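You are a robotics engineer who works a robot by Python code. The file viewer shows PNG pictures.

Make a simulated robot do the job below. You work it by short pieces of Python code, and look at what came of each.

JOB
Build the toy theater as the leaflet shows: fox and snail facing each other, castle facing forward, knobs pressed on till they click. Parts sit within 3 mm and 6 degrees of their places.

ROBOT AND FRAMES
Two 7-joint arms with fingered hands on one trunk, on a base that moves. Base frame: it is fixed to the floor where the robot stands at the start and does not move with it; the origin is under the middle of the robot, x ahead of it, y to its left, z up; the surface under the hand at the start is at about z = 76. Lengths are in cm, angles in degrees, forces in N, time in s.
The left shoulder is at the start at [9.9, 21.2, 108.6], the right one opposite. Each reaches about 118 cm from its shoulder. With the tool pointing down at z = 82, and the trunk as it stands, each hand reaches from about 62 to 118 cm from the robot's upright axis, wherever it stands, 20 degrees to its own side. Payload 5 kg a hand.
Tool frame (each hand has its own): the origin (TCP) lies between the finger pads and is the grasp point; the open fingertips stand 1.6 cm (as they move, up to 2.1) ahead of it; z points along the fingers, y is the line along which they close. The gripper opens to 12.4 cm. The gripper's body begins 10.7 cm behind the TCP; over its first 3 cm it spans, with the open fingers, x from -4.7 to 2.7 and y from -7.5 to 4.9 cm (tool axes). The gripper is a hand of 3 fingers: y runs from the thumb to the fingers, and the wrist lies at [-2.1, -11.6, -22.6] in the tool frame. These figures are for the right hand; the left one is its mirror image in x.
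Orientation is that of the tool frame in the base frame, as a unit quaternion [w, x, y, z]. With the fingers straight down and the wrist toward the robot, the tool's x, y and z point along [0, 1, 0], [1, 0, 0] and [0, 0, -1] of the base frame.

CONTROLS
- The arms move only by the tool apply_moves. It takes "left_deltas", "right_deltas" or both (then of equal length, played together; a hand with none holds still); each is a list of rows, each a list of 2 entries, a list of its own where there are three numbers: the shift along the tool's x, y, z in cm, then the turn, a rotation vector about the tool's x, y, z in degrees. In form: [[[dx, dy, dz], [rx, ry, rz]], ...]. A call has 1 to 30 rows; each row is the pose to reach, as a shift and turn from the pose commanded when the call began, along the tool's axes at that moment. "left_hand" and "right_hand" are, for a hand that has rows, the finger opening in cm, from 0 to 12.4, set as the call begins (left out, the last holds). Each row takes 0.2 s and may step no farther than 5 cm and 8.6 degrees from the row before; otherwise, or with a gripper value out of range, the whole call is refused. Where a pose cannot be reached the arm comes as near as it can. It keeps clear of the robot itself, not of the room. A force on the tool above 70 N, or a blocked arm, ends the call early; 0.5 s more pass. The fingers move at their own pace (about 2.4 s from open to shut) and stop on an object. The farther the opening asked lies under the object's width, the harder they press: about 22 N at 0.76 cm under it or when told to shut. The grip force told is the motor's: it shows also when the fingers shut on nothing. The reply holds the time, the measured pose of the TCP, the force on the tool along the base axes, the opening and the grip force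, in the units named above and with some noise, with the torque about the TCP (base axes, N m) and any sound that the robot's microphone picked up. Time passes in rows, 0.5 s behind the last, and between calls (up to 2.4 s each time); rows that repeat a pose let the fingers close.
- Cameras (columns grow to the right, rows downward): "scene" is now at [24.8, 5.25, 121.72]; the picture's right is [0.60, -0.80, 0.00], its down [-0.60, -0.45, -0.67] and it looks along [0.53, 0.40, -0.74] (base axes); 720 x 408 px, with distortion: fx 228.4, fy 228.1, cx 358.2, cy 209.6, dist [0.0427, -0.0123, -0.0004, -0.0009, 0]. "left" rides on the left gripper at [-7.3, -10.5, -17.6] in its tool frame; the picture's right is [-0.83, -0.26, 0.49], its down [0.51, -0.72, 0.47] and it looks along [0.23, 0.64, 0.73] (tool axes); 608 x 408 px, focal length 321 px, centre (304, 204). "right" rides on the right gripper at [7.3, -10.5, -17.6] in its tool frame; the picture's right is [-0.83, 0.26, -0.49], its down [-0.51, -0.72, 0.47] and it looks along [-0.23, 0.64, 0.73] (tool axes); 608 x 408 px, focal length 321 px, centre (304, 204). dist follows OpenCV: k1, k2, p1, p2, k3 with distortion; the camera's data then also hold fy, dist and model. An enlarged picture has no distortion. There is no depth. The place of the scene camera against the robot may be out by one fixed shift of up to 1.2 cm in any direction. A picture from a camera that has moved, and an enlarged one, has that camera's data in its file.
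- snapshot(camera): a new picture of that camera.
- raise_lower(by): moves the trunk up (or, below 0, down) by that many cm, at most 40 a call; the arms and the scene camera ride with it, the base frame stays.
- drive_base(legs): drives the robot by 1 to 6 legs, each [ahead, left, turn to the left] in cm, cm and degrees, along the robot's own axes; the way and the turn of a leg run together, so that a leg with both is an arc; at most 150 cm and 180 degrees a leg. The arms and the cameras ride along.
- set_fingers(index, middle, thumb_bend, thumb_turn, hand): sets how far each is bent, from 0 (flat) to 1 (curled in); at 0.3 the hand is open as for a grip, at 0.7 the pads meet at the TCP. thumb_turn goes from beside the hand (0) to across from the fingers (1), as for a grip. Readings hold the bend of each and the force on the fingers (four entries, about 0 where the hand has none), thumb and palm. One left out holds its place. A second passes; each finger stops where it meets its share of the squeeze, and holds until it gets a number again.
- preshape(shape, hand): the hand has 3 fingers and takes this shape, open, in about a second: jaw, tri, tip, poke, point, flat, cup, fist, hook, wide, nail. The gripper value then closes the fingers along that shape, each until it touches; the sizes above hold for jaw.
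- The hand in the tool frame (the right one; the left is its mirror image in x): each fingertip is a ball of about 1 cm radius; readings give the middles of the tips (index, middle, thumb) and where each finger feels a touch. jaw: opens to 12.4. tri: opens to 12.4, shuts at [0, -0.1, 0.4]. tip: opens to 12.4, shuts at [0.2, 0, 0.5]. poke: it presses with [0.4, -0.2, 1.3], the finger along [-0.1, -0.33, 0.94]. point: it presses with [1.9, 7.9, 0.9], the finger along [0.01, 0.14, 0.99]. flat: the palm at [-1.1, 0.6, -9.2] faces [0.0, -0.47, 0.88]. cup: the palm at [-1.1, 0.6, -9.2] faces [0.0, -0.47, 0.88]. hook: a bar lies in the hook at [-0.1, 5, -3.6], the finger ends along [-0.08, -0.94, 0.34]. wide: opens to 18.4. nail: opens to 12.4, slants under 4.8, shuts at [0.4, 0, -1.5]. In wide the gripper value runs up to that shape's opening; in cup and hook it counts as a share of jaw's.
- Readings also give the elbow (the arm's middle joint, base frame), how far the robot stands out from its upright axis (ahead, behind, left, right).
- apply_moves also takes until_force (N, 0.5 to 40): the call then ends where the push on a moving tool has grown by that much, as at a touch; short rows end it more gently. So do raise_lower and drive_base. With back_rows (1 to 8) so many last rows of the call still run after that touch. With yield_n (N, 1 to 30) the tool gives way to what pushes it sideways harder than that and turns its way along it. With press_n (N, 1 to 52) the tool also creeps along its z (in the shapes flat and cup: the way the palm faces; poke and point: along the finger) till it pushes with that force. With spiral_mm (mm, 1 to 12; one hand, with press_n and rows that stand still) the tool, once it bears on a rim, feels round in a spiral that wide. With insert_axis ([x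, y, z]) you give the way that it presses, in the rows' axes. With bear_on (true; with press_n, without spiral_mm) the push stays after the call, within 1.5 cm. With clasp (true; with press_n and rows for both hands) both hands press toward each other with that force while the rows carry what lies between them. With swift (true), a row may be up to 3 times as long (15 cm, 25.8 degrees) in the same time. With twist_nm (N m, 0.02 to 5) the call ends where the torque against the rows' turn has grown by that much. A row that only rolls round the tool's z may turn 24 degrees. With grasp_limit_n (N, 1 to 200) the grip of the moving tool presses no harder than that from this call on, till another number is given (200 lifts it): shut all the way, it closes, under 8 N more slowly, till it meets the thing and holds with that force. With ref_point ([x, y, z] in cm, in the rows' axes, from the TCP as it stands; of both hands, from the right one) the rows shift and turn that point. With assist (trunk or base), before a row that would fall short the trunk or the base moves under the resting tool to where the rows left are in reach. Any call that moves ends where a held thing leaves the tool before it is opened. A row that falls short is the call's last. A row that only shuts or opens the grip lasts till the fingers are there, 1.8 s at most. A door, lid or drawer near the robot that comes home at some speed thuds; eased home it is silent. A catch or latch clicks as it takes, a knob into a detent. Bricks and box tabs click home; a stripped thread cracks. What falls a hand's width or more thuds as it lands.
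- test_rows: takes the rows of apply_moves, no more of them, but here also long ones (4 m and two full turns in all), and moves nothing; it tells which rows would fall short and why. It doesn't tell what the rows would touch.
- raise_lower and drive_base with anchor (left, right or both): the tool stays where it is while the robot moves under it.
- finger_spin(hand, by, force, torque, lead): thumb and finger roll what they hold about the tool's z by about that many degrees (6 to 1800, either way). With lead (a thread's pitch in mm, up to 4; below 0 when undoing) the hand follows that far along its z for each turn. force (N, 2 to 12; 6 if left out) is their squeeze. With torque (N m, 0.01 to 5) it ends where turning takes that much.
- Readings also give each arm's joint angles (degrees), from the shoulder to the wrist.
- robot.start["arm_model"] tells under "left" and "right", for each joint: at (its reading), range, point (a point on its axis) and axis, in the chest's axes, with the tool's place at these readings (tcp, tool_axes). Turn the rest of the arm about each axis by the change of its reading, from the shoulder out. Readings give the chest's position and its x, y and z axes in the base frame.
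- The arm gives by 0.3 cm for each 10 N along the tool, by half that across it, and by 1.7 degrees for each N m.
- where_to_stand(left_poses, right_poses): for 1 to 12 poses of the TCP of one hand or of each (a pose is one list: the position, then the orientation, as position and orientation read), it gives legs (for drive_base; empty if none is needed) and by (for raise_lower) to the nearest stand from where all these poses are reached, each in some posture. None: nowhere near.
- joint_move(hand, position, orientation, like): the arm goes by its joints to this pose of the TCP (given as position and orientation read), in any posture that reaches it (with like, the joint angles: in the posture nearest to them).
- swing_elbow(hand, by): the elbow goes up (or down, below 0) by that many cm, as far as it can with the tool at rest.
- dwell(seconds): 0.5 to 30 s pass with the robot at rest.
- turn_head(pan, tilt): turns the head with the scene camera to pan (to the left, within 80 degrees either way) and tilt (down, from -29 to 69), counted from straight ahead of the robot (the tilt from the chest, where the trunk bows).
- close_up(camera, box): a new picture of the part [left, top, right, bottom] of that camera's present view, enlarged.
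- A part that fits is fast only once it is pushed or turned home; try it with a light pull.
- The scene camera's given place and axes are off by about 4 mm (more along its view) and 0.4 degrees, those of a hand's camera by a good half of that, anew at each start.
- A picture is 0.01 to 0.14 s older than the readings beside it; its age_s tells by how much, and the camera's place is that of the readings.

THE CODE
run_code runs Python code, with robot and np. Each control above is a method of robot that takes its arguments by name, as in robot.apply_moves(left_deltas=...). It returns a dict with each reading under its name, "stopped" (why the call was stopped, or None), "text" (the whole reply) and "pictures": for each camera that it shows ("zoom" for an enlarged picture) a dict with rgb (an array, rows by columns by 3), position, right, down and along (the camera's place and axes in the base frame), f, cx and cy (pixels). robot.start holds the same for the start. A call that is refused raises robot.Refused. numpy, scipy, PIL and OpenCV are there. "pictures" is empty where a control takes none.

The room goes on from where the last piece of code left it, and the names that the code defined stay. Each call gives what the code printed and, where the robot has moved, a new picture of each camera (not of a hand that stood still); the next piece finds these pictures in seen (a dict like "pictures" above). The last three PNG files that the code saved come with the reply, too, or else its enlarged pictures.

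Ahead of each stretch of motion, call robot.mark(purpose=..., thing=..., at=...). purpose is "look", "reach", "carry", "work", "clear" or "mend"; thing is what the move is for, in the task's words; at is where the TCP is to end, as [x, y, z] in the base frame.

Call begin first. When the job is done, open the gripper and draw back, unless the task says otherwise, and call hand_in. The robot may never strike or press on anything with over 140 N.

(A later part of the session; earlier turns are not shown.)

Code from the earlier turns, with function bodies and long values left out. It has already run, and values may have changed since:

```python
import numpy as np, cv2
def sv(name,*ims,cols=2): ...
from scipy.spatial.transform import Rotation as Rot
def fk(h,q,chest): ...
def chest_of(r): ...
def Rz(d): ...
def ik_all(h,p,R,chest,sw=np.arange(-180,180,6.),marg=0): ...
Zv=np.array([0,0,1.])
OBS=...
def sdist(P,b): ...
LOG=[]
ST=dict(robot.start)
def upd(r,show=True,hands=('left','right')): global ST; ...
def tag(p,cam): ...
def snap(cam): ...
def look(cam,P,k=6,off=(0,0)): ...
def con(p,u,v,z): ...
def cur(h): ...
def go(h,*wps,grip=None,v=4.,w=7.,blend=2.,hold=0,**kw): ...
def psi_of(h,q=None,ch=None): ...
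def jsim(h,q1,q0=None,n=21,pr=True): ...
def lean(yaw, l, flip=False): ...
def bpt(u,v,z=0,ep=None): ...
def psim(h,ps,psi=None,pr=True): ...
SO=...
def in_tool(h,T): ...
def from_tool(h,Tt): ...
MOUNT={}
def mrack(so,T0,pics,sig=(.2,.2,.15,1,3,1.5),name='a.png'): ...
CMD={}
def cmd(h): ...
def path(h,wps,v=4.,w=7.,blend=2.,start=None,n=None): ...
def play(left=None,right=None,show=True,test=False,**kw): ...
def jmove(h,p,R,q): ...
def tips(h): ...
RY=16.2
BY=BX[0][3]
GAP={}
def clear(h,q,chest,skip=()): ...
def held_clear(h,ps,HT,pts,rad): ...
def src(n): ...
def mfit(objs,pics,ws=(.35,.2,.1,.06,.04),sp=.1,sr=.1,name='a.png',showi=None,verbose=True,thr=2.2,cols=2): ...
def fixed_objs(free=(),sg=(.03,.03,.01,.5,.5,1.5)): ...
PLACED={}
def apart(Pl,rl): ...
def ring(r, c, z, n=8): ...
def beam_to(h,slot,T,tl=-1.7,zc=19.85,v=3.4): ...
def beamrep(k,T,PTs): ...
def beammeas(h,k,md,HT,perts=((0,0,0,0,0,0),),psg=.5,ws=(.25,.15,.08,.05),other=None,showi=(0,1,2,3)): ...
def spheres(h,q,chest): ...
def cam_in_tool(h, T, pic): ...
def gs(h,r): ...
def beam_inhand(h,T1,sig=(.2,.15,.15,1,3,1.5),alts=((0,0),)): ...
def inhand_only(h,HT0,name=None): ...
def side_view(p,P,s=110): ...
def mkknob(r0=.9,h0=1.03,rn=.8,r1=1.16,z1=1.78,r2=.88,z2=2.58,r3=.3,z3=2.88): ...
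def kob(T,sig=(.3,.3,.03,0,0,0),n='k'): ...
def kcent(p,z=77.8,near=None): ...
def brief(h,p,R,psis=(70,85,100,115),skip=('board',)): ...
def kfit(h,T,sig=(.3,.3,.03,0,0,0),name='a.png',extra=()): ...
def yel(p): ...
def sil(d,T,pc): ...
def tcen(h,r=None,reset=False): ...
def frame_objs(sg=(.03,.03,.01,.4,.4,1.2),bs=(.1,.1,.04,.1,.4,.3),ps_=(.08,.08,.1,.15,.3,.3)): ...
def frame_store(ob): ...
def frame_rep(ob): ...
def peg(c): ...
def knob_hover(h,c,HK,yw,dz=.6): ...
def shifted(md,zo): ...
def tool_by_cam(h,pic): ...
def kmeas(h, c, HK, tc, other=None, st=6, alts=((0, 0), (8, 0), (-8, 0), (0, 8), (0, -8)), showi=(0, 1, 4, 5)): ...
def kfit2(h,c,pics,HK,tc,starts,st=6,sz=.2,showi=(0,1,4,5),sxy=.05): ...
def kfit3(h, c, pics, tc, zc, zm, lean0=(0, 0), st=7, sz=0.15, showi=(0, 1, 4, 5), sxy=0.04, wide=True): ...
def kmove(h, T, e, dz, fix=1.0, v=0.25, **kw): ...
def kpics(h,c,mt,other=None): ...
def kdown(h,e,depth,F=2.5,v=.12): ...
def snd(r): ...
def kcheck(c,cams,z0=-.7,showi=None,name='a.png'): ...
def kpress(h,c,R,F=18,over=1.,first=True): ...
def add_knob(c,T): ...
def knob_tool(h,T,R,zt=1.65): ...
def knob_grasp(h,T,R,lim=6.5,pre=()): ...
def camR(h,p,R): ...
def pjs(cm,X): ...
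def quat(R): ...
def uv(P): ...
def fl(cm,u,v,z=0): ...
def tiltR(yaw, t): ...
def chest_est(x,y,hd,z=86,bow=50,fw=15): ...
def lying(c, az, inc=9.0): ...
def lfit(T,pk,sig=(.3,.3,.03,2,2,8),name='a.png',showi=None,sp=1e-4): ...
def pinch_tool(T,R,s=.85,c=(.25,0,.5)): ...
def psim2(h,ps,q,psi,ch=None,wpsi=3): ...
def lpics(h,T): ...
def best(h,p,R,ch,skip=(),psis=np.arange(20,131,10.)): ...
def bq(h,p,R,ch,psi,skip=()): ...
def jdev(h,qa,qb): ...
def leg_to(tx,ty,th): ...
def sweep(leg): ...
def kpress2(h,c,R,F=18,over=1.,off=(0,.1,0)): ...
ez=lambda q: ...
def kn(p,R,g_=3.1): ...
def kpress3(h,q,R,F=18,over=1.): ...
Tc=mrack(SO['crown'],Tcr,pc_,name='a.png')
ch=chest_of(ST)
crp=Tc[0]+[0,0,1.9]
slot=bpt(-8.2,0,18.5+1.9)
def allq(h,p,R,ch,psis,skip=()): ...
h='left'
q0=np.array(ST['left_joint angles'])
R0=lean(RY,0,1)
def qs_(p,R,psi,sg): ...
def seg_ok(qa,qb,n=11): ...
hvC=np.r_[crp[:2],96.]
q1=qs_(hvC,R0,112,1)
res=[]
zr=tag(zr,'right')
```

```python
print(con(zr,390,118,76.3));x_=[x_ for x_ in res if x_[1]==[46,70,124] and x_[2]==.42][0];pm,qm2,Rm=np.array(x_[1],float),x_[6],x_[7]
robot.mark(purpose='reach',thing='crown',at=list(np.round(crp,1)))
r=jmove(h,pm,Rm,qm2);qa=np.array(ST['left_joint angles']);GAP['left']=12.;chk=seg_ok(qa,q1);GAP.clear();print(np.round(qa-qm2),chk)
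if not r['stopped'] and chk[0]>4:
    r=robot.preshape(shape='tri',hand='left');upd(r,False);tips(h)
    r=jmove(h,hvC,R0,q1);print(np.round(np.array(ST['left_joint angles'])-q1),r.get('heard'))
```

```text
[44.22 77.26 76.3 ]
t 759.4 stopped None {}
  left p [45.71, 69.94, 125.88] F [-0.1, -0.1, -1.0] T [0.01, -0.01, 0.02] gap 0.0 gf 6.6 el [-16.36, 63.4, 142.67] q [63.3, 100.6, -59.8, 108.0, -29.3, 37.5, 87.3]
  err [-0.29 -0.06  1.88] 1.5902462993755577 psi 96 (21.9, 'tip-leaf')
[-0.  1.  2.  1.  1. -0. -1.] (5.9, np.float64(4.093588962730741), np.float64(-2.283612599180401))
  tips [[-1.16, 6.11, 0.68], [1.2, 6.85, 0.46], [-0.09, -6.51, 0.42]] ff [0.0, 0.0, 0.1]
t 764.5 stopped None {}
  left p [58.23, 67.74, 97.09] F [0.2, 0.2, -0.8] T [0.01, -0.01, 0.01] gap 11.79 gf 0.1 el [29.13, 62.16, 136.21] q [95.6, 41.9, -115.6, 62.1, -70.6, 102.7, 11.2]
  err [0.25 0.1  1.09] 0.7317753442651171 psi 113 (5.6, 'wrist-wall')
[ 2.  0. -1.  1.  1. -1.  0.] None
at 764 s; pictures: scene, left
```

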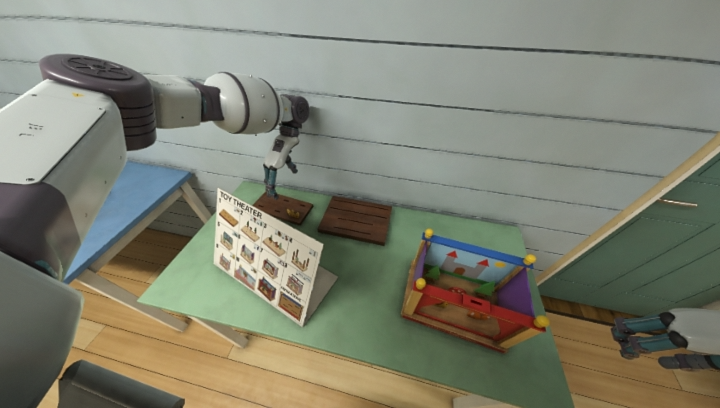

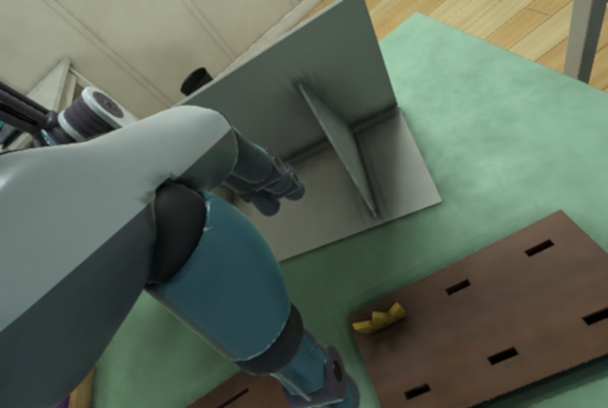

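```python
so=SO['crown'];CMD.pop(h,None)
gC=lambda T,R:T[0]*[1,1,0]+[0,0,77.88+1.85]-R@[0,-.1,0]
g=(gC(Tc,R0),R0);ps=path(h,[(g[0]+5.5*Zv,R0,1.4)],blend=2.);print(len(ps));GAP['left']=3.;psim(h,ps+[g]);GAP.clear();t=play(left=ps+[(g[0]+2.5*Zv,R0),g],test=True);print(t)
if 'every row is in reach' in t:
    r=play(left=ps+[ps[-1]],left_hand=2.8);gs(h,r)
    pc_=[look('left',Tc[0]+[0,0,1.5],4),look('scene',Tc[0]+[0,0,1.5],6),look('right',Tc[0]+[0,0,1.5],6)]
    Tc2=mrack(so,Tc,pc_[:1],name='b.png');Tc3=mrack(so,Tc,pc_,name='a.png');print(np.round(Rot.from_matrix(Tc3[1]).as_euler('ZYX',degrees=True),1))
```

```text
11
unreach 0 min (0.6, 'tip-frack') psi [113, 113, 113, 113] end q [  79.   33. -110.   44.  -76.   96.    3.] marg 12
every row is in reach
left fingertips at the last pose, as now bent (base frame): [[50.7, 66.8, 79.3], [51.3, 64.4, 79.2], [64.8, 69.6, 79.5]]
t 767.0 None {}
  left p [58.32, 67.92, 86.33] F [0.0, 0.4, 0.6] gap 2.85 err [0.44 0.3  1.1 ] 0.7 psi 117 (5.5, 'wrist-wall') [  87   37 -116   53  -71   96    7]
 F [0.0, 0.4, 0.6] gap 2.85 gf 0.0 bend [0.61, 0.61, 0.61, 1.0] touch None
  tips [[-1.27, 2.28, 0.45], [1.32, 2.41, 0.5], [0.02, -2.51, 0.38]] ff [0.0, 0.0, 0.0]
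at [57.97 67.85 77.94] [ 0.37  0.59 -0.82] [79]
at [57.99 67.75 77.88] [-0.99  0.05 -0.16] [72, 66, 69]
[16.9 -0.3 -1.3]
at 767 s; pictures: scene, left, b.png, a.png
```

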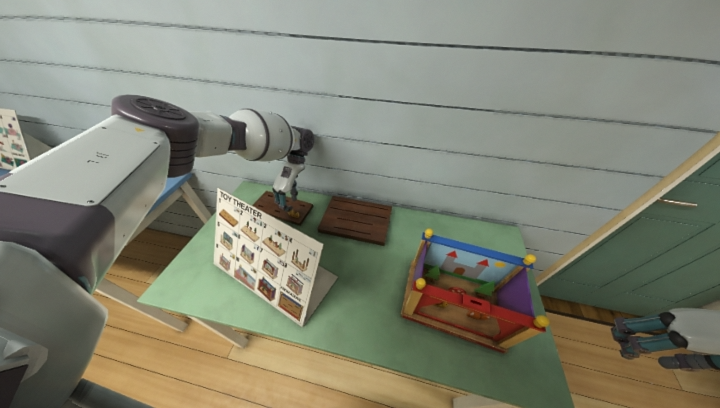

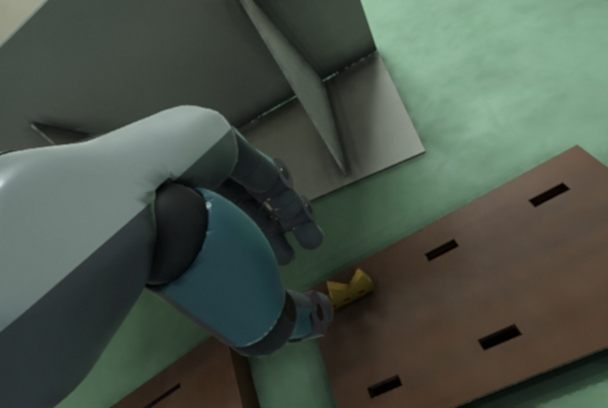

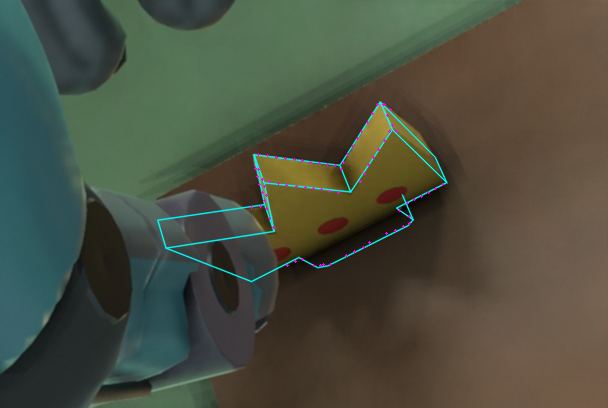

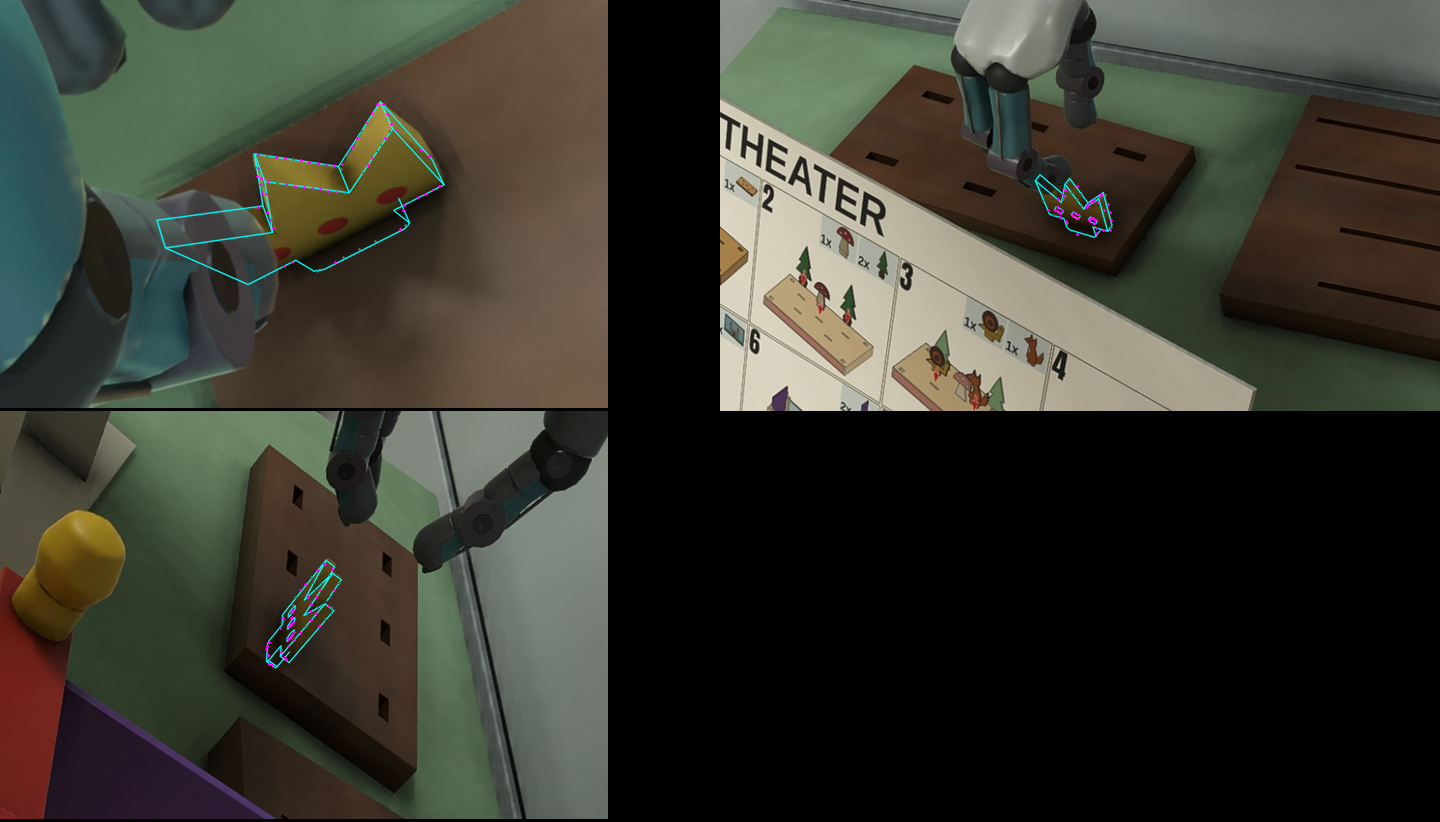

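```python
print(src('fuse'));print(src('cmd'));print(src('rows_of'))
s_=robot.snapshot(camera='left');print([k for k in s_ if k!='pictures']);p,R=cur(h);print(s_['pictures']['left']['position'],p+R@MOUNT[h][0])
for l in LOG[-7:]: print(l['t'],l['left_position'],l['right_position'],l['chest position'],l['chest axes'][0],l['trunk travel left (down, up)'])
print(fk(h,ST['left_joint angles'],chest_of(ST))[0],cmd(h)[0]);print(r['text'][:700])
```

```text
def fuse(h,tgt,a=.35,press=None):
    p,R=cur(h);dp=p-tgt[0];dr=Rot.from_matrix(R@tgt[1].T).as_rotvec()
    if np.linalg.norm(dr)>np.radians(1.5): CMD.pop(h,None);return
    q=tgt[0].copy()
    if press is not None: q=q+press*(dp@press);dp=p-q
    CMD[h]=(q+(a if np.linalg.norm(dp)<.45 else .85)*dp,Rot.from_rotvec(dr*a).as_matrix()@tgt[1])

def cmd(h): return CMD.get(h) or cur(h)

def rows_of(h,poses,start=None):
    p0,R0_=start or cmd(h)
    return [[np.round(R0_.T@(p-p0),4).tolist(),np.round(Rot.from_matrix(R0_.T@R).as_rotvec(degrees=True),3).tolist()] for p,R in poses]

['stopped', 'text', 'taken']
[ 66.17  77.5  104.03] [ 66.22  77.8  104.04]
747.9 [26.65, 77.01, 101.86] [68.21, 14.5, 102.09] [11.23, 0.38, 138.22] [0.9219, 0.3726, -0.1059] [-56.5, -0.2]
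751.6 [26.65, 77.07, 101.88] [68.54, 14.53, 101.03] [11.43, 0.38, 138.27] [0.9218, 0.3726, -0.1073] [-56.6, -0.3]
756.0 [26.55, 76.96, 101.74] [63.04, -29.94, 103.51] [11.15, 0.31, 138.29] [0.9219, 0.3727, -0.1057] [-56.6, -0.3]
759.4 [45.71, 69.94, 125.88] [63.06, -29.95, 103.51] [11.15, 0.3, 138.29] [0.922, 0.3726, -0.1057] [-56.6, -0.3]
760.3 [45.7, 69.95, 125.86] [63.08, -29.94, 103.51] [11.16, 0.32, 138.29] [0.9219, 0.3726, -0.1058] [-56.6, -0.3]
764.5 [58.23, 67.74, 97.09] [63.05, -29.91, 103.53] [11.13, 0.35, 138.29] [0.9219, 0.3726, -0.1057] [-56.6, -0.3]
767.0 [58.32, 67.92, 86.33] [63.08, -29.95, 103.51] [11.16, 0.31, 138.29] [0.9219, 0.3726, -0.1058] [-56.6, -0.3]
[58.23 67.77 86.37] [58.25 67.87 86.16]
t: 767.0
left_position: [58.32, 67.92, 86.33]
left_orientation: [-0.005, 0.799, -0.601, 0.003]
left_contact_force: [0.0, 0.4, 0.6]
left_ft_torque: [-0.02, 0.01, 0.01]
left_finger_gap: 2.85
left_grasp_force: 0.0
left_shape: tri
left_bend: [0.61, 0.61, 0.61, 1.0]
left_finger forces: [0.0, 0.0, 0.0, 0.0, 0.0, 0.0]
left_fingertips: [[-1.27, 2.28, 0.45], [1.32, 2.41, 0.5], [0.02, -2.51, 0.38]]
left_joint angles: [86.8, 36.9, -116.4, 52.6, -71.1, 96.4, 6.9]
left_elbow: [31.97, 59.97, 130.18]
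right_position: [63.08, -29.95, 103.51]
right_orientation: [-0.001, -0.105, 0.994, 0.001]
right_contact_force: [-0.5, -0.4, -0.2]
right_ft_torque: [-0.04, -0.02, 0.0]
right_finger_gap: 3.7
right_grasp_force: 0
at 767 s; pictures: none, as the robot has not moved
```

```python
R0=lean(16.5,0,1);g=(np.r_[Tc2[0][:2],77.9+1.85]-R0@[0,-.1,0],R0);print(g[0])
CMD[h]=cur(h)
r=go(h,(g[0]+4.6*Zv,R0,.7),(g[0]+1.0*Zv,R0,.7),blend=1.,hold=1,until_force=4);gs(h,r)
pc_=[look('left',Tc[0]+[0,0,1.5],4),look('right',Tc[0]+[0,0,1.5],6)];Tc4=mrack(so,Tc2,pc_[:1],name='b.png');print('crown in tool',in_tool(h,Tc4)[0]);sv('a.png',pc_[1],look('scene',Tc[0]+[0,0,1.5],8))
```

```text
[57.87 67.82 79.75]
t 769.8 None {}
  left p [57.8, 67.55, 80.69] F [0.0, -0.2, 0.9] gap 2.85 err [-0.07 -0.27 -0.06] 0.3 psi 118 (1.5, 'tip-frack') [  82   34 -116   46  -71   94    4]
 F [0.0, -0.2, 0.9] gap 2.85 gf 0.0 bend [0.61, 0.61, 0.61, 1.0] touch None
  tips [[-1.23, 2.36, 0.47], [1.32, 2.41, 0.5], [0.02, -2.51, 0.38]] ff [0.0, 0.0, 0.1]
at [58.1  67.75 78.11] [ 0.14 -1.14  0.57] [98]
crown in tool [-0.11 -0.33  2.58]
at 770 s; pictures: scene, left, b.png, a.png
```

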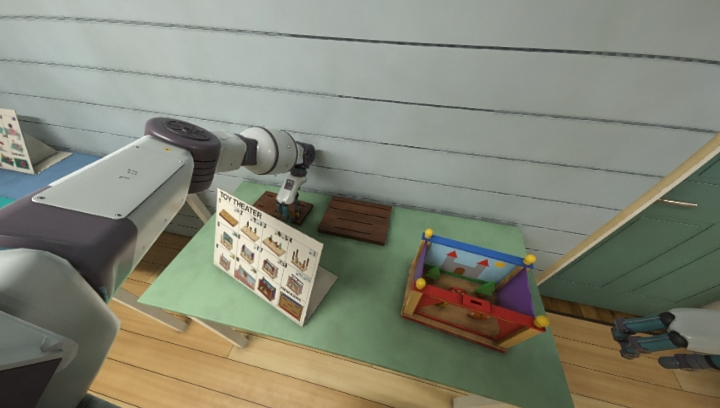

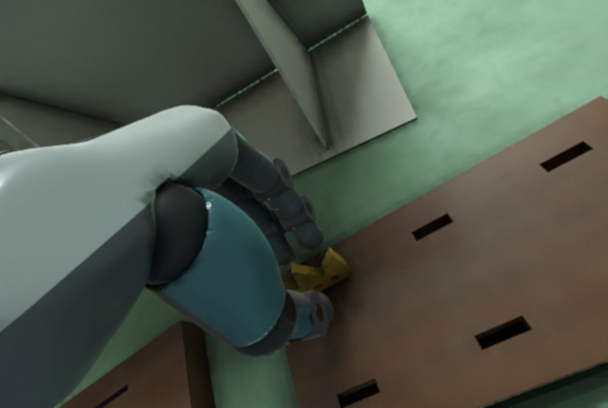

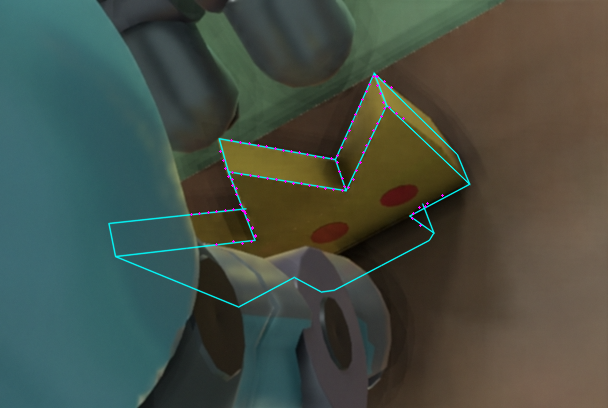

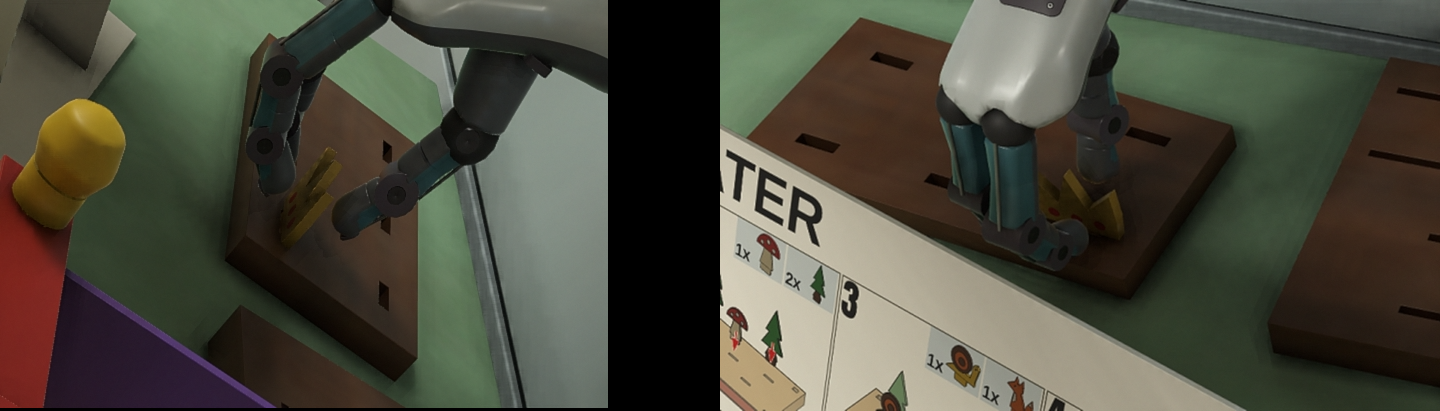

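```python
p,R=cmd(h);p1=p+R@[-.03,-.13,0]-.9*Zv
r=go(h,(p1,R,.25),blend=.5,until_force=2.5);gs(h,r)
p,R=cmd(h);r=play(left=[(p,R)]*9,left_hand=0,grasp_limit_n=8);gs(h,r)
pc_=[look('left',Tc[0]+[0,0,1.5],4),look('right',Tc[0]+[0,0,1.5],6),look('scene',Tc[0]+[0,0,1.5],8)];Tc5=mrack(so,Tc3,pc_[:2],name='b.png');print('crown in tool',in_tool(h,Tc5));sv('a.png',*pc_[1:])
```

```text
t 771.3 None {}
  left p [57.91, 67.66, 79.74] F [0.9, 0.6, 0.7] gap 2.85 err [-0.05 -0.13 -0.09] 0.2 psi 118 (0.6, 'tip-frack') [  81   33 -116   44  -71   94    3]
 F [0.9, 0.6, 0.7] gap 2.85 gf 0.0 bend [0.61, 0.61, 0.61, 1.0] touch None
  tips [[-1.23, 2.36, 0.47], [1.32, 2.41, 0.5], [0.02, -2.51, 0.38]] ff [0.0, 0.1, 0.1]
t 774.7 None {'left_mean force': [-0.35, -0.13, 0.0]}
  left p [57.87, 67.67, 79.73] F [-0.3, 0.1, -0.2] gap 0.25 err [-0.07 -0.07 -0.07] 0.1 psi 118 (0.4, 'tip-frack') [  81   33 -116   44  -71   94    3]
 F [-0.3, 0.1, -0.2] gap 0.25 gf 7.7 bend [0.69, 0.7, 0.69, 1.0] touch [[-1.27, 0.31, 0.56], [1.26, 0.19, 0.5], [0.03, -0.32, 0.31]]
  tips [[-1.18, 1.08, 0.49], [1.2, 0.99, 0.51], [0.01, -1.24, 0.3]] ff [3.6, 4.7, 7.5]
at [57.96 67.72 78.08] [1.01 1.75 2.34] [41, 48]
crown in tool (array([-0.02, -0.1 ,  1.65]), array([[-0.05, -1.  , -0.01],
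       [-1.  ,  0.05, -0.03],
       [ 0.03,  0.01, -1.  ]]))
at 775 s; pictures: scene, left, b.png, a.png
```

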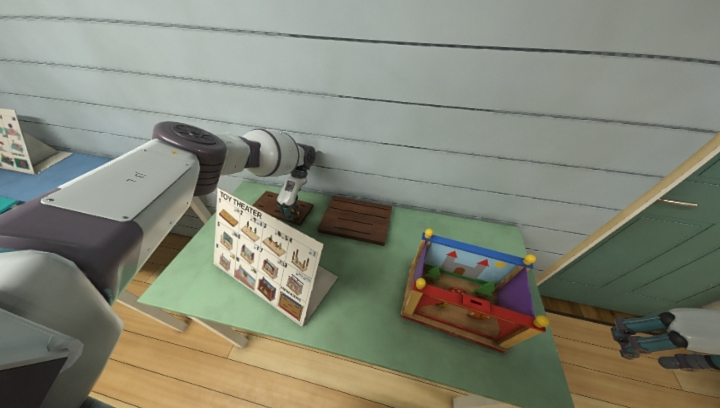

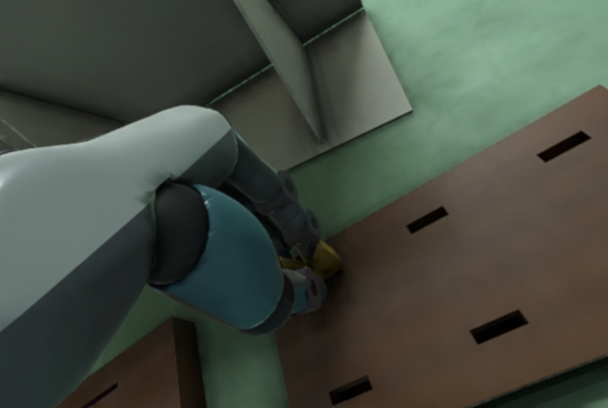

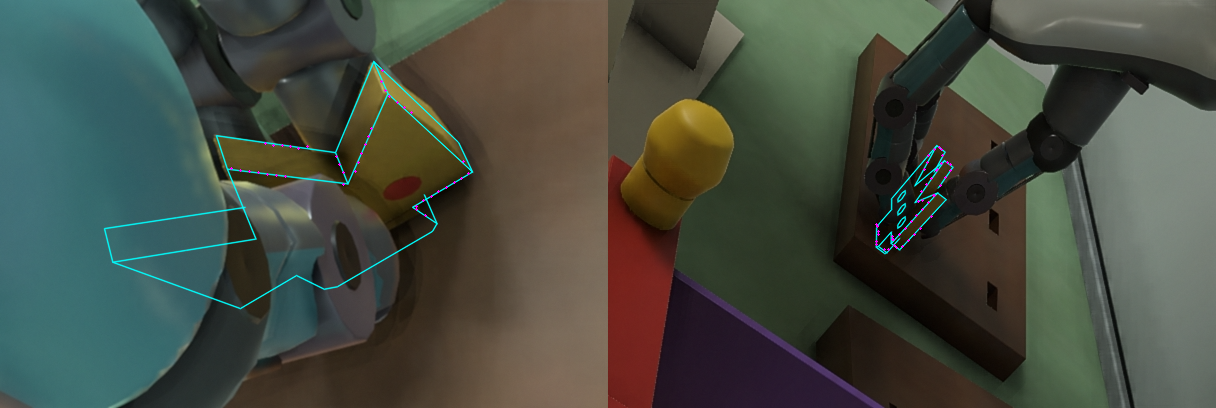

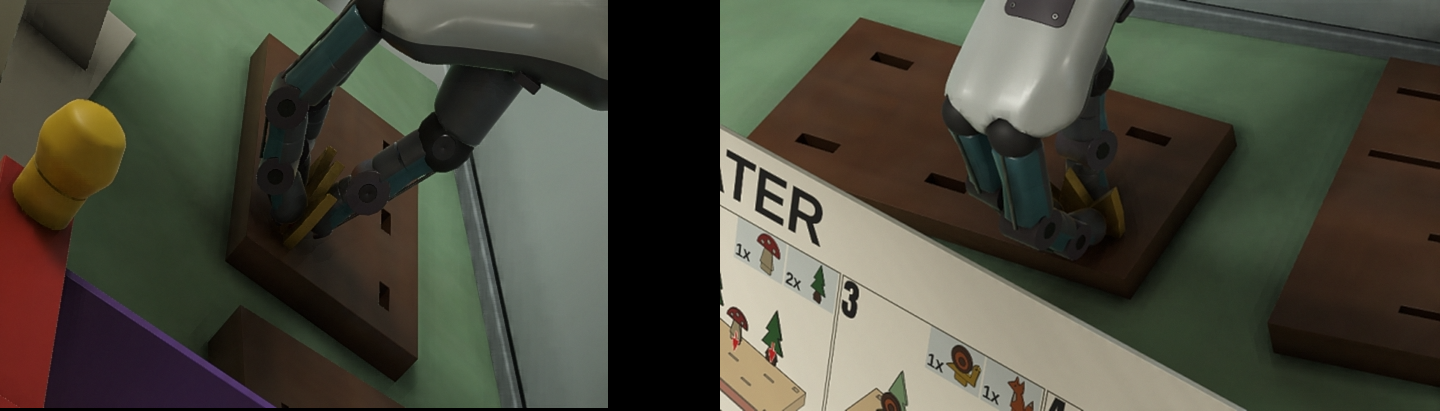

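```python
slotT=(bpt(-8.2,0,18.5),Rz(BY));robot.mark(purpose='carry',thing='crown to the slot of the red beam',at=list(np.round(slotT[0]+1.75*Zv,1)))
p,R=cmd(h);r=go(h,(p+1.4*Zv,R,.35),(p+3*Zv,R,.6),blend=.5,until_force=5);gs(h,r)
HT=in_tool(h,Tc5) if False else (np.array([-.02,-.08,1.7]),R.T@Rz(17))
T0=from_tool(h,HT);pc_=[look('left',T0[0]+[0,0,1.5],4),look('right',T0[0]+[0,0,1.5],6),look('scene',T0[0]+[0,0,1.5],8)];Tc6=mrack(so,T0,pc_,sig=(.2,.2,.2,3,5,3),name='b.png');HT=in_tool(h,Tc6);print('crown in tool',HT,np.round(Rot.from_matrix(Tc6[1]).as_euler('ZYX',degrees=True),1))
p,R=cmd(h);R1=lean(BY,0,1);hvS=slotT[0]+(1.7+1.2+.8)*Zv
wps=[(p+[1,-3,7],R,2.5),(np.array([63,50,98.]),lean(17,-4,1),4.2),(np.array([63,28,106.]),lean(18,-2,1),4.2),(np.array([59,6,106.5]),R1,4.),(hvS+2.2*Zv,R1,2.2),(hvS,R1,.8)]
ps=path(h,wps,blend=2.5);print(len(ps));GAP['left']=.6;o=psim(h,ps);GAP.clear()
for x_,q_ in list(zip(ps,o))[::2]: print(np.round(x_[0],1),q_ and (int(q_[0]),q_[2],np.round(q_[1]).astype(int).tolist()))
print(held_clear(h,ps[:-5],HT,[(0,y_,z_) for y_ in (-2.5,0,2.5) for z_ in (-1.2,0,3.5)],.3));print(play(left=ps[:30],test=True))
```

```text
t 776.9 None {}
  left p [57.96, 67.75, 82.66] F [-0.4, 0.0, -0.5] gap 0.25 err [ 0.04  0.03 -0.11] 0.1 psi 117 (3.4, 'tip-frack') [  83   35 -116   48  -71   95    5]
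 F [-0.4, 0.0, -0.5] gap 0.25 gf 7.8 bend [0.69, 0.7, 0.69, 1.0] touch [[-1.33, 0.41, 0.49], [1.16, 0.15, 0.58], [0.0, -0.35, 0.34]]
  tips [[-1.18, 1.08, 0.49], [1.2, 0.99, 0.51], [0.01, -1.24, 0.3]] ff [3.7, 4.2, 7.9]
at [58.06 67.78 80.92] [-0.4   0.28  2.9 ] [63, 55, 24]
crown in tool (array([-0.  , -0.09,  1.74]), array([[-0.06, -1.  , -0.01],
       [-1.  ,  0.06, -0.01],
       [ 0.01,  0.01, -1.  ]])) [19.9  0.2 -0.4]
29
unreach 0 min (2.3, 'tip-bblock') psi [117, 117, 117, 117, 117, 117, 117, 117, 117, 117] end q [ 105.   -2. -118.   93.  -41.   70.   70.] marg 18
[58.  67.5 83.2] (117, (3.9, 'tip-frack'), [84, 35, -116, 49, -71, 95, 6])
[58.5 66.1 86.5] (117, (5.7, 'wrist-wall'), [88, 37, -117, 55, -70, 96, 9])
[59.5 62.5 90.8] (117, (6.0, 'wrist-wall'), [93, 37, -120, 62, -67, 97, 15])
[61.4 55.9 94.7] (117, (6.8, 'wrist-wall'), [97, 35, -121, 69, -64, 97, 24])
[62.8 48.8 98.3] (117, (8.1, 'wrist-wall'), [101, 32, -122, 75, -60, 96, 32])
[ 63.   41.3 101.2] (117, (10.7, 'wrist-wall'), [104, 29, -122, 81, -55, 94, 40])
[ 63.   33.6 104. ] (117, (13.6, 'wrist-wall'), [107, 25, -121, 86, -51, 91, 46])
[ 62.5  26.  105.9] (117, (11.9, 'tip-kBL'), [109, 21, -120, 90, -47, 88, 52])
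[ 61.2  18.3 106.2] (117, (7.4, 'tip-kBL'), [109, 16, -119, 93, -44, 83, 58])
[ 59.9  10.7 106.4] (117, (7.0, 'tip-kFL'), [109, 11, -118, 95, -42, 79, 63])
[ 58.7   4.6 105.9] (117, (7.1, 'tip-kFL'), [109, 6, -117, 95, -41, 75, 67])
[ 57.7   0.6 104.6] (117, (5.7, 'tip-bblock'), [108, 2, -116, 95, -40, 73, 69])
[ 57.   -2.5 103.2] (117, (4.3, 'tip-bblock'), [107, -1, -117, 94, -40, 71, 70])
[ 56.8  -3.1 101.8] (117, (2.9, 'tip-bblock'), [106, -2, -117, 93, -41, 70, 70])
[ 56.8  -3.1 101.1] (117, (2.3, 'tip-bblock'), [105, -2, -118, 93, -41, 70, 70])
(2.1, 'frack', 0)
every row is in reach
left fingertips at the last pose, as now bent (base frame): [[55.4, -2.4, 100.3], [56.2, -4.6, 100.3], [57.9, -2.8, 100.4]]
at 777 s; pictures: scene, left, b.png
```

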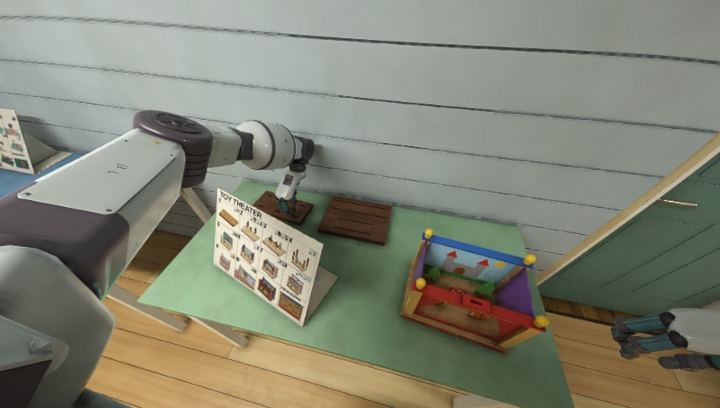

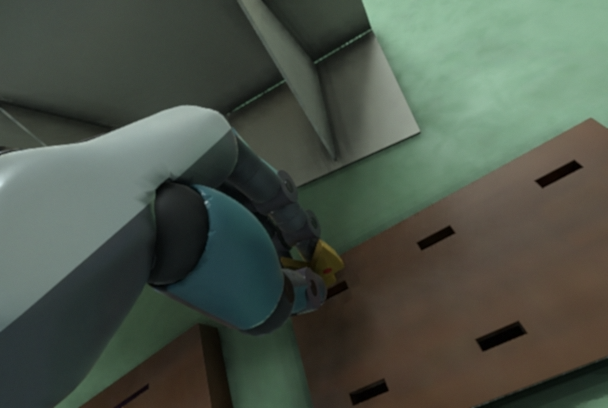

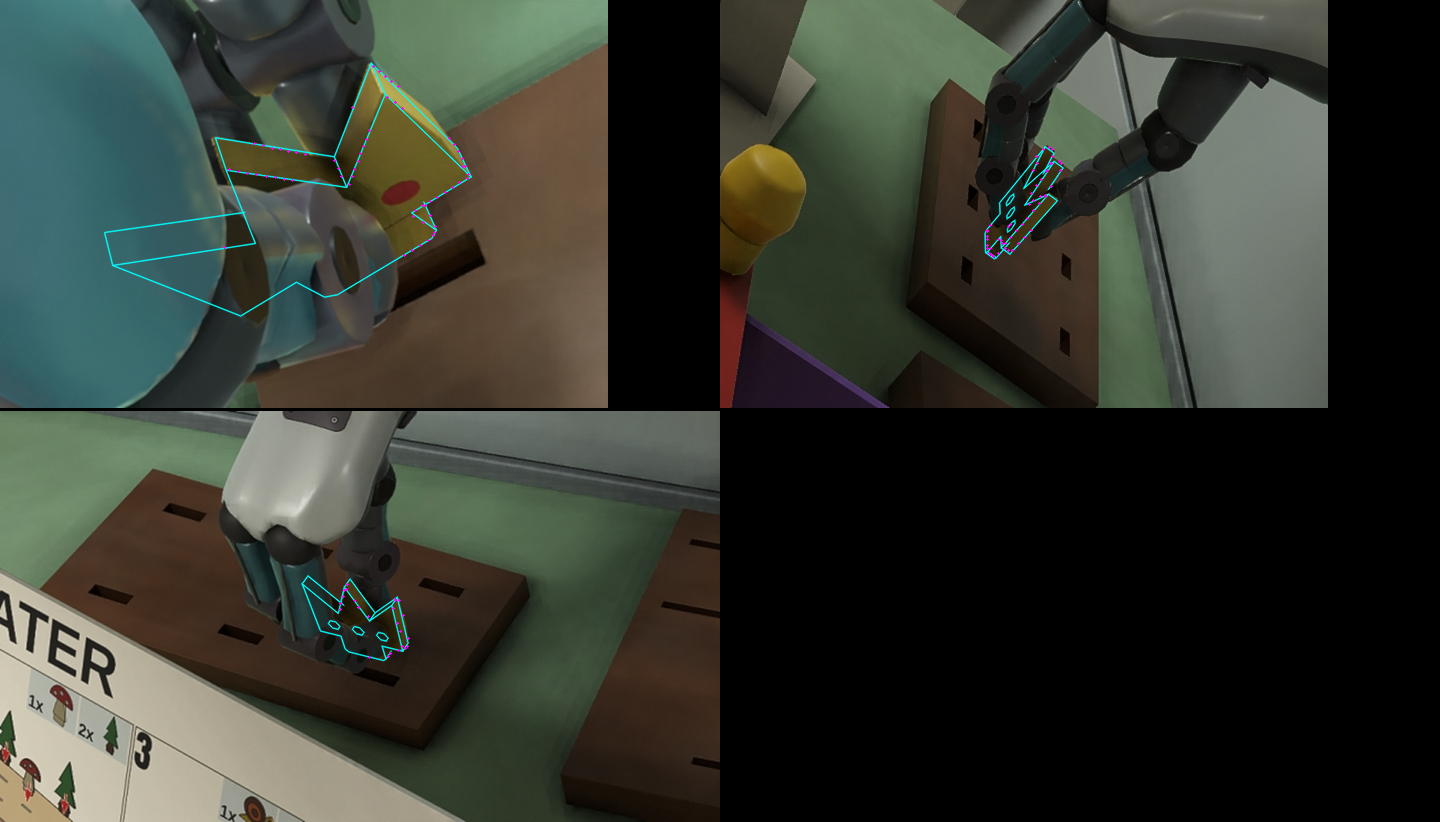

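```python
R1=lean(BY-3.3,0,1);hvS=slotT[0]+(1.74+1.2+2.5)*Zv-R1@[0,-.09,0]
wps=[(p+[1,-3,7],R,2.5),(np.array([63,50,98.]),lean(16,-4,1),4.2),(np.array([63,28,106.5]),lean(16,-2,1),4.2),(np.array([59,6,107.]),R1,4.),(hvS+1.8*Zv,R1,2.4),(hvS,R1,1.)]
ps=path(h,wps,blend=2.5);print(len(ps));t=play(left=ps,test=True);assert 'every row is in reach' in t
r=play(left=ps+[ps[-1]]);gs(h,r)
def cpics(T):
    c=T[0]+[0,0,.5];pics=[look('left',c,5),look('right',c,6),look('scene',c,6),look('left',c,2.2),snap('left'),look('right',bpt(-4,0,12),2.5),look('scene',bpt(0,0,12),3.5)]
    mfit(fixed_objs(),pics,ws=(.35,.25,.15,.08,.05),sp=.2,sr=.2,name='c.png',showi=(0,1,2,3));return pics
def crep(T):
    Rb=Rz(BY);e=(T[0]+T[1]@[0,0,-1.2]-slotT[0])@Rb;ang=Rot.from_matrix(Rb.T@T[1]).as_rotvec(degrees=True);print('tab tip - slot u,v,z',np.round(e,3).tolist(),'roll,pitch,yaw',np.round(ang,1).tolist());return e,ang
def cmeas(HT,sig=(.2,.2,.2,2,3,3)):
    T0=from_tool(h,HT);pics=cpics(T0);T=mrack(so,T0,pics[:3],sig=sig,name='b.png');e,ang=crep(T);return T,e,ang,pics
Tq,e,ang,pics=cmeas(HT,(.3,.3,.3,2,3,3))
```

```text
27
t 783.8 None {}
  left p [56.66, -3.31, 102.48] F [-0.5, 0.1, 0.4] gap 0.19 err [-0.07 -0.14 -0.41] 0.4 psi 101 (3.5, 'tip-bblock') [  96    2 -106   93  -53   80   77]
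 F [-0.5, 0.1, 0.4] gap 0.19 gf 7.8 bend [0.69, 0.7, 0.69, 1.0] touch [[-1.22, 0.22, 0.48], [1.19, 0.26, 0.53], [-0.02, -0.43, 0.35]]
  tips [[-1.18, 1.08, 0.49], [1.2, 0.99, 0.51], [-0.02, -1.06, 0.28]] ff [3.3, 4.2, 7.5]
inliers [ 35   1  77 129  54   0 153  87  28 454 446  38   0 136  56  31] [(63, 0.51), (170, 0.42), (376, 0.4), (191, 0.28), (290, 0.51), (281, 0.38), (609, 0.36)]
at [ 56.7   -3.24 100.52] [ 0.71 -0.67 -1.36] [90, 133, 28]
tab tip - slot u,v,z [-0.145, -0.055, 1.874] roll,pitch,yaw [0.1, 0.1, -1.0]
at 784 s; pictures: scene, left, c.png, b.png
```

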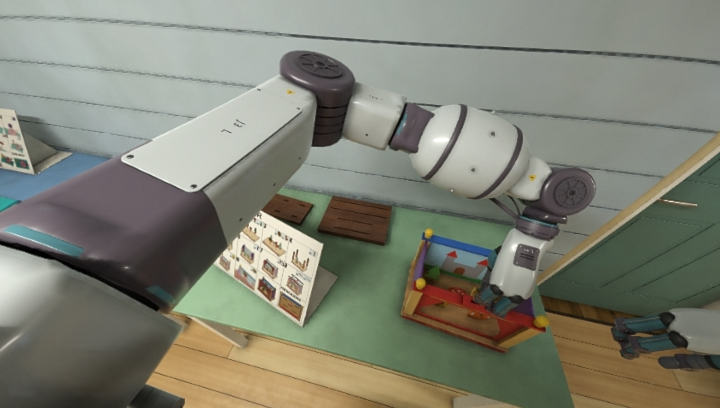

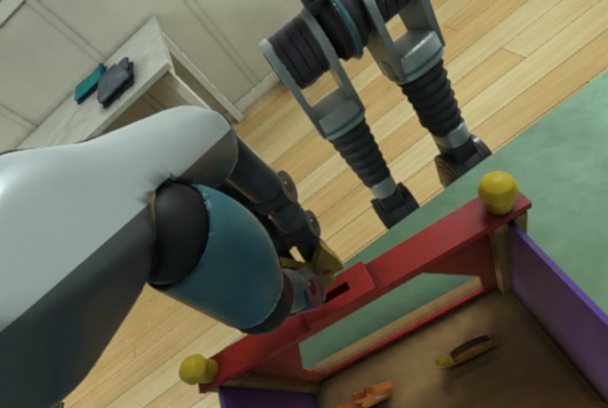

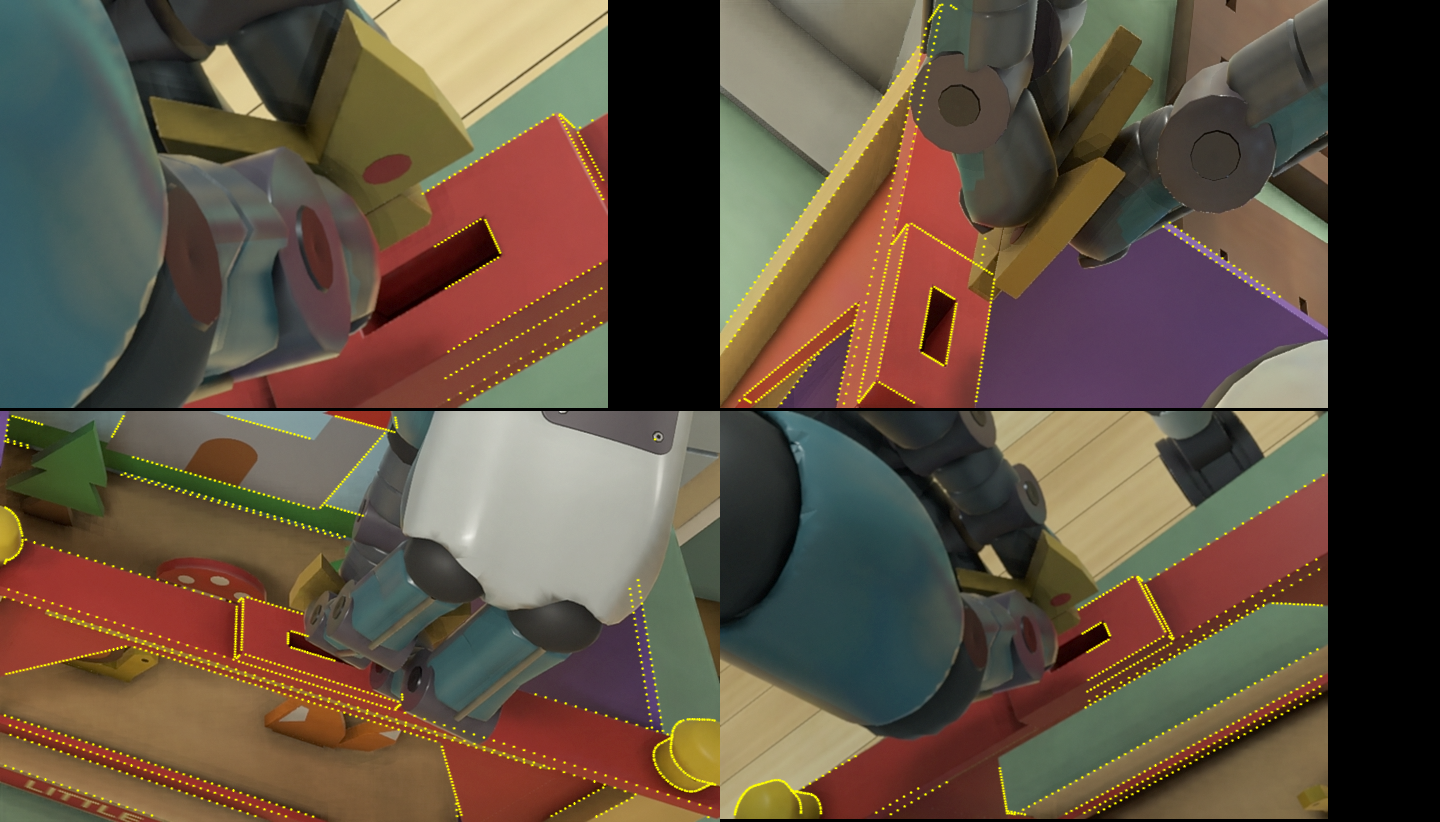

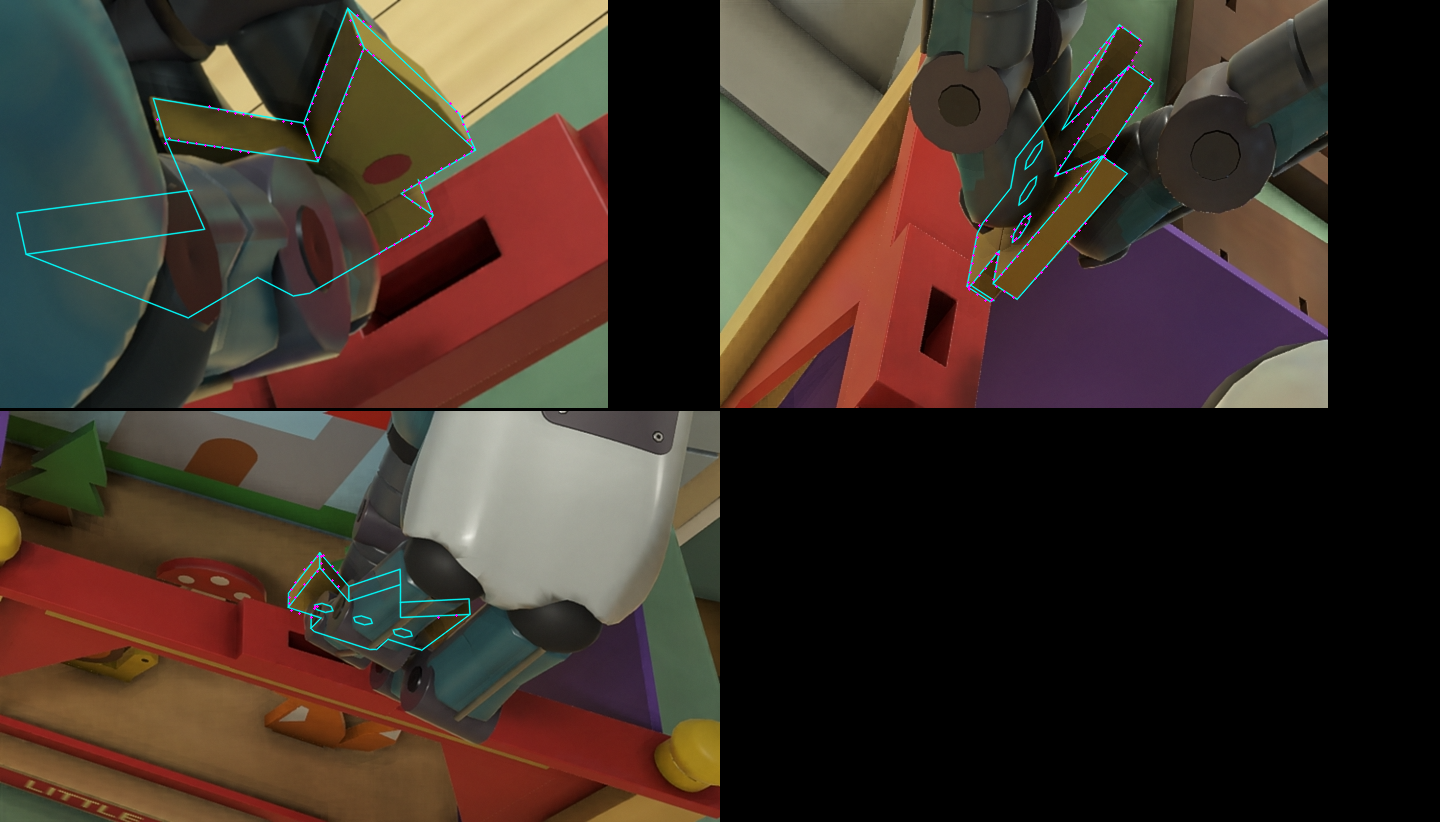

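```python
Tb=PLACED['bred'][1];print((Tb[0]-bpt(-8.2,0,16.9))@Rz(BY),Rot.from_matrix(Rz(BY).T@Tb[1]).as_rotvec(degrees=True))
sc=Tb[0]+1.58*Zv;yb=Rot.from_matrix(Rz(BY).T@Tb[1]).as_rotvec(degrees=True)[2];yb=(yb+90)%180-90
slotT=(sc,Rz(BY+yb));print(slotT[0],yb)
def crep(T):
    Rb=slotT[1];e=(T[0]+T[1]@[0,0,-1.2]-slotT[0])@Rb;ang=Rot.from_matrix(Rb.T@T[1]).as_rotvec(degrees=True);print('tab tip - slot u,v,z',np.round(e,3).tolist(),'roll,pitch,yaw',np.round(ang,1).tolist());return e,ang
e,ang=crep(Tq);HT=in_tool(h,Tq)
def cmove(T,e,dz,rot=True,v=.5,**kw):
    p,R=cmd(h);piv=T[0]+T[1]@[0,0,-1.2];Q=slotT[1]@T[1].T if rot else np.eye(3);p1=piv+Q@(p-piv)-slotT[1]@np.r_[e[:2],0]
    return go(h,(p1+.5*(dz-e[2])*Zv,Q@R,v),(p1+(dz-e[2])*Zv,Q@R,v),blend=1.,w=2.,hold=1,**kw)
r=cmove(Tq,e,.25);gs(h,r);Tq,e,ang,pics=cmeas(HT,(.15,.15,.15,1,2,2))
```

```text
[-0.05  0.04  0.04] [ 0.03 -0.6   0.05]
[56.76 -3.12 97.46] 0.05227040772764724
tab tip - slot u,v,z [-0.097, -0.099, 1.857] roll,pitch,yaw [0.1, 0.1, -1.1]
t 785.2 None {}
  left p [56.78, -3.11, 100.98] F [-0.3, 0.7, -0.9] gap 0.11 err [ 0.02 -0.02 -0.16] 0.4 psi 101 (2.0, 'tip-bblock') [  95    2 -106   92  -54   79   77]
 F [-0.3, 0.7, -0.9] gap 0.11 gf 8.5 bend [0.69, 0.7, 0.7, 1.0] touch [[-1.17, 0.3, 0.46], [1.12, 0.24, 0.52], [-0.05, -0.3, 0.34]]
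  tips [[-1.18, 1.08, 0.49], [1.26, 0.95, 0.55], [0.06, -1.18, 0.39]] ff [3.3, 3.5, 7.1]
inliers [ 34   0  83 143  54   0 127  91  35 484 371  35   0 130  83  32] [(69, 0.57), (190, 0.54), (374, 0.41), (204, 0.36), (288, 0.53), (274, 0.36), (585, 0.36)]
at [56.84 -3.08 98.96] [0.17 0.48 0.42] [84, 123, 27]
tab tip - slot u,v,z [0.08, 0.017, 0.301] roll,pitch,yaw [0.3, 0.6, 0.5]
at 785 s; pictures: scene, left, c.png, b.png
```

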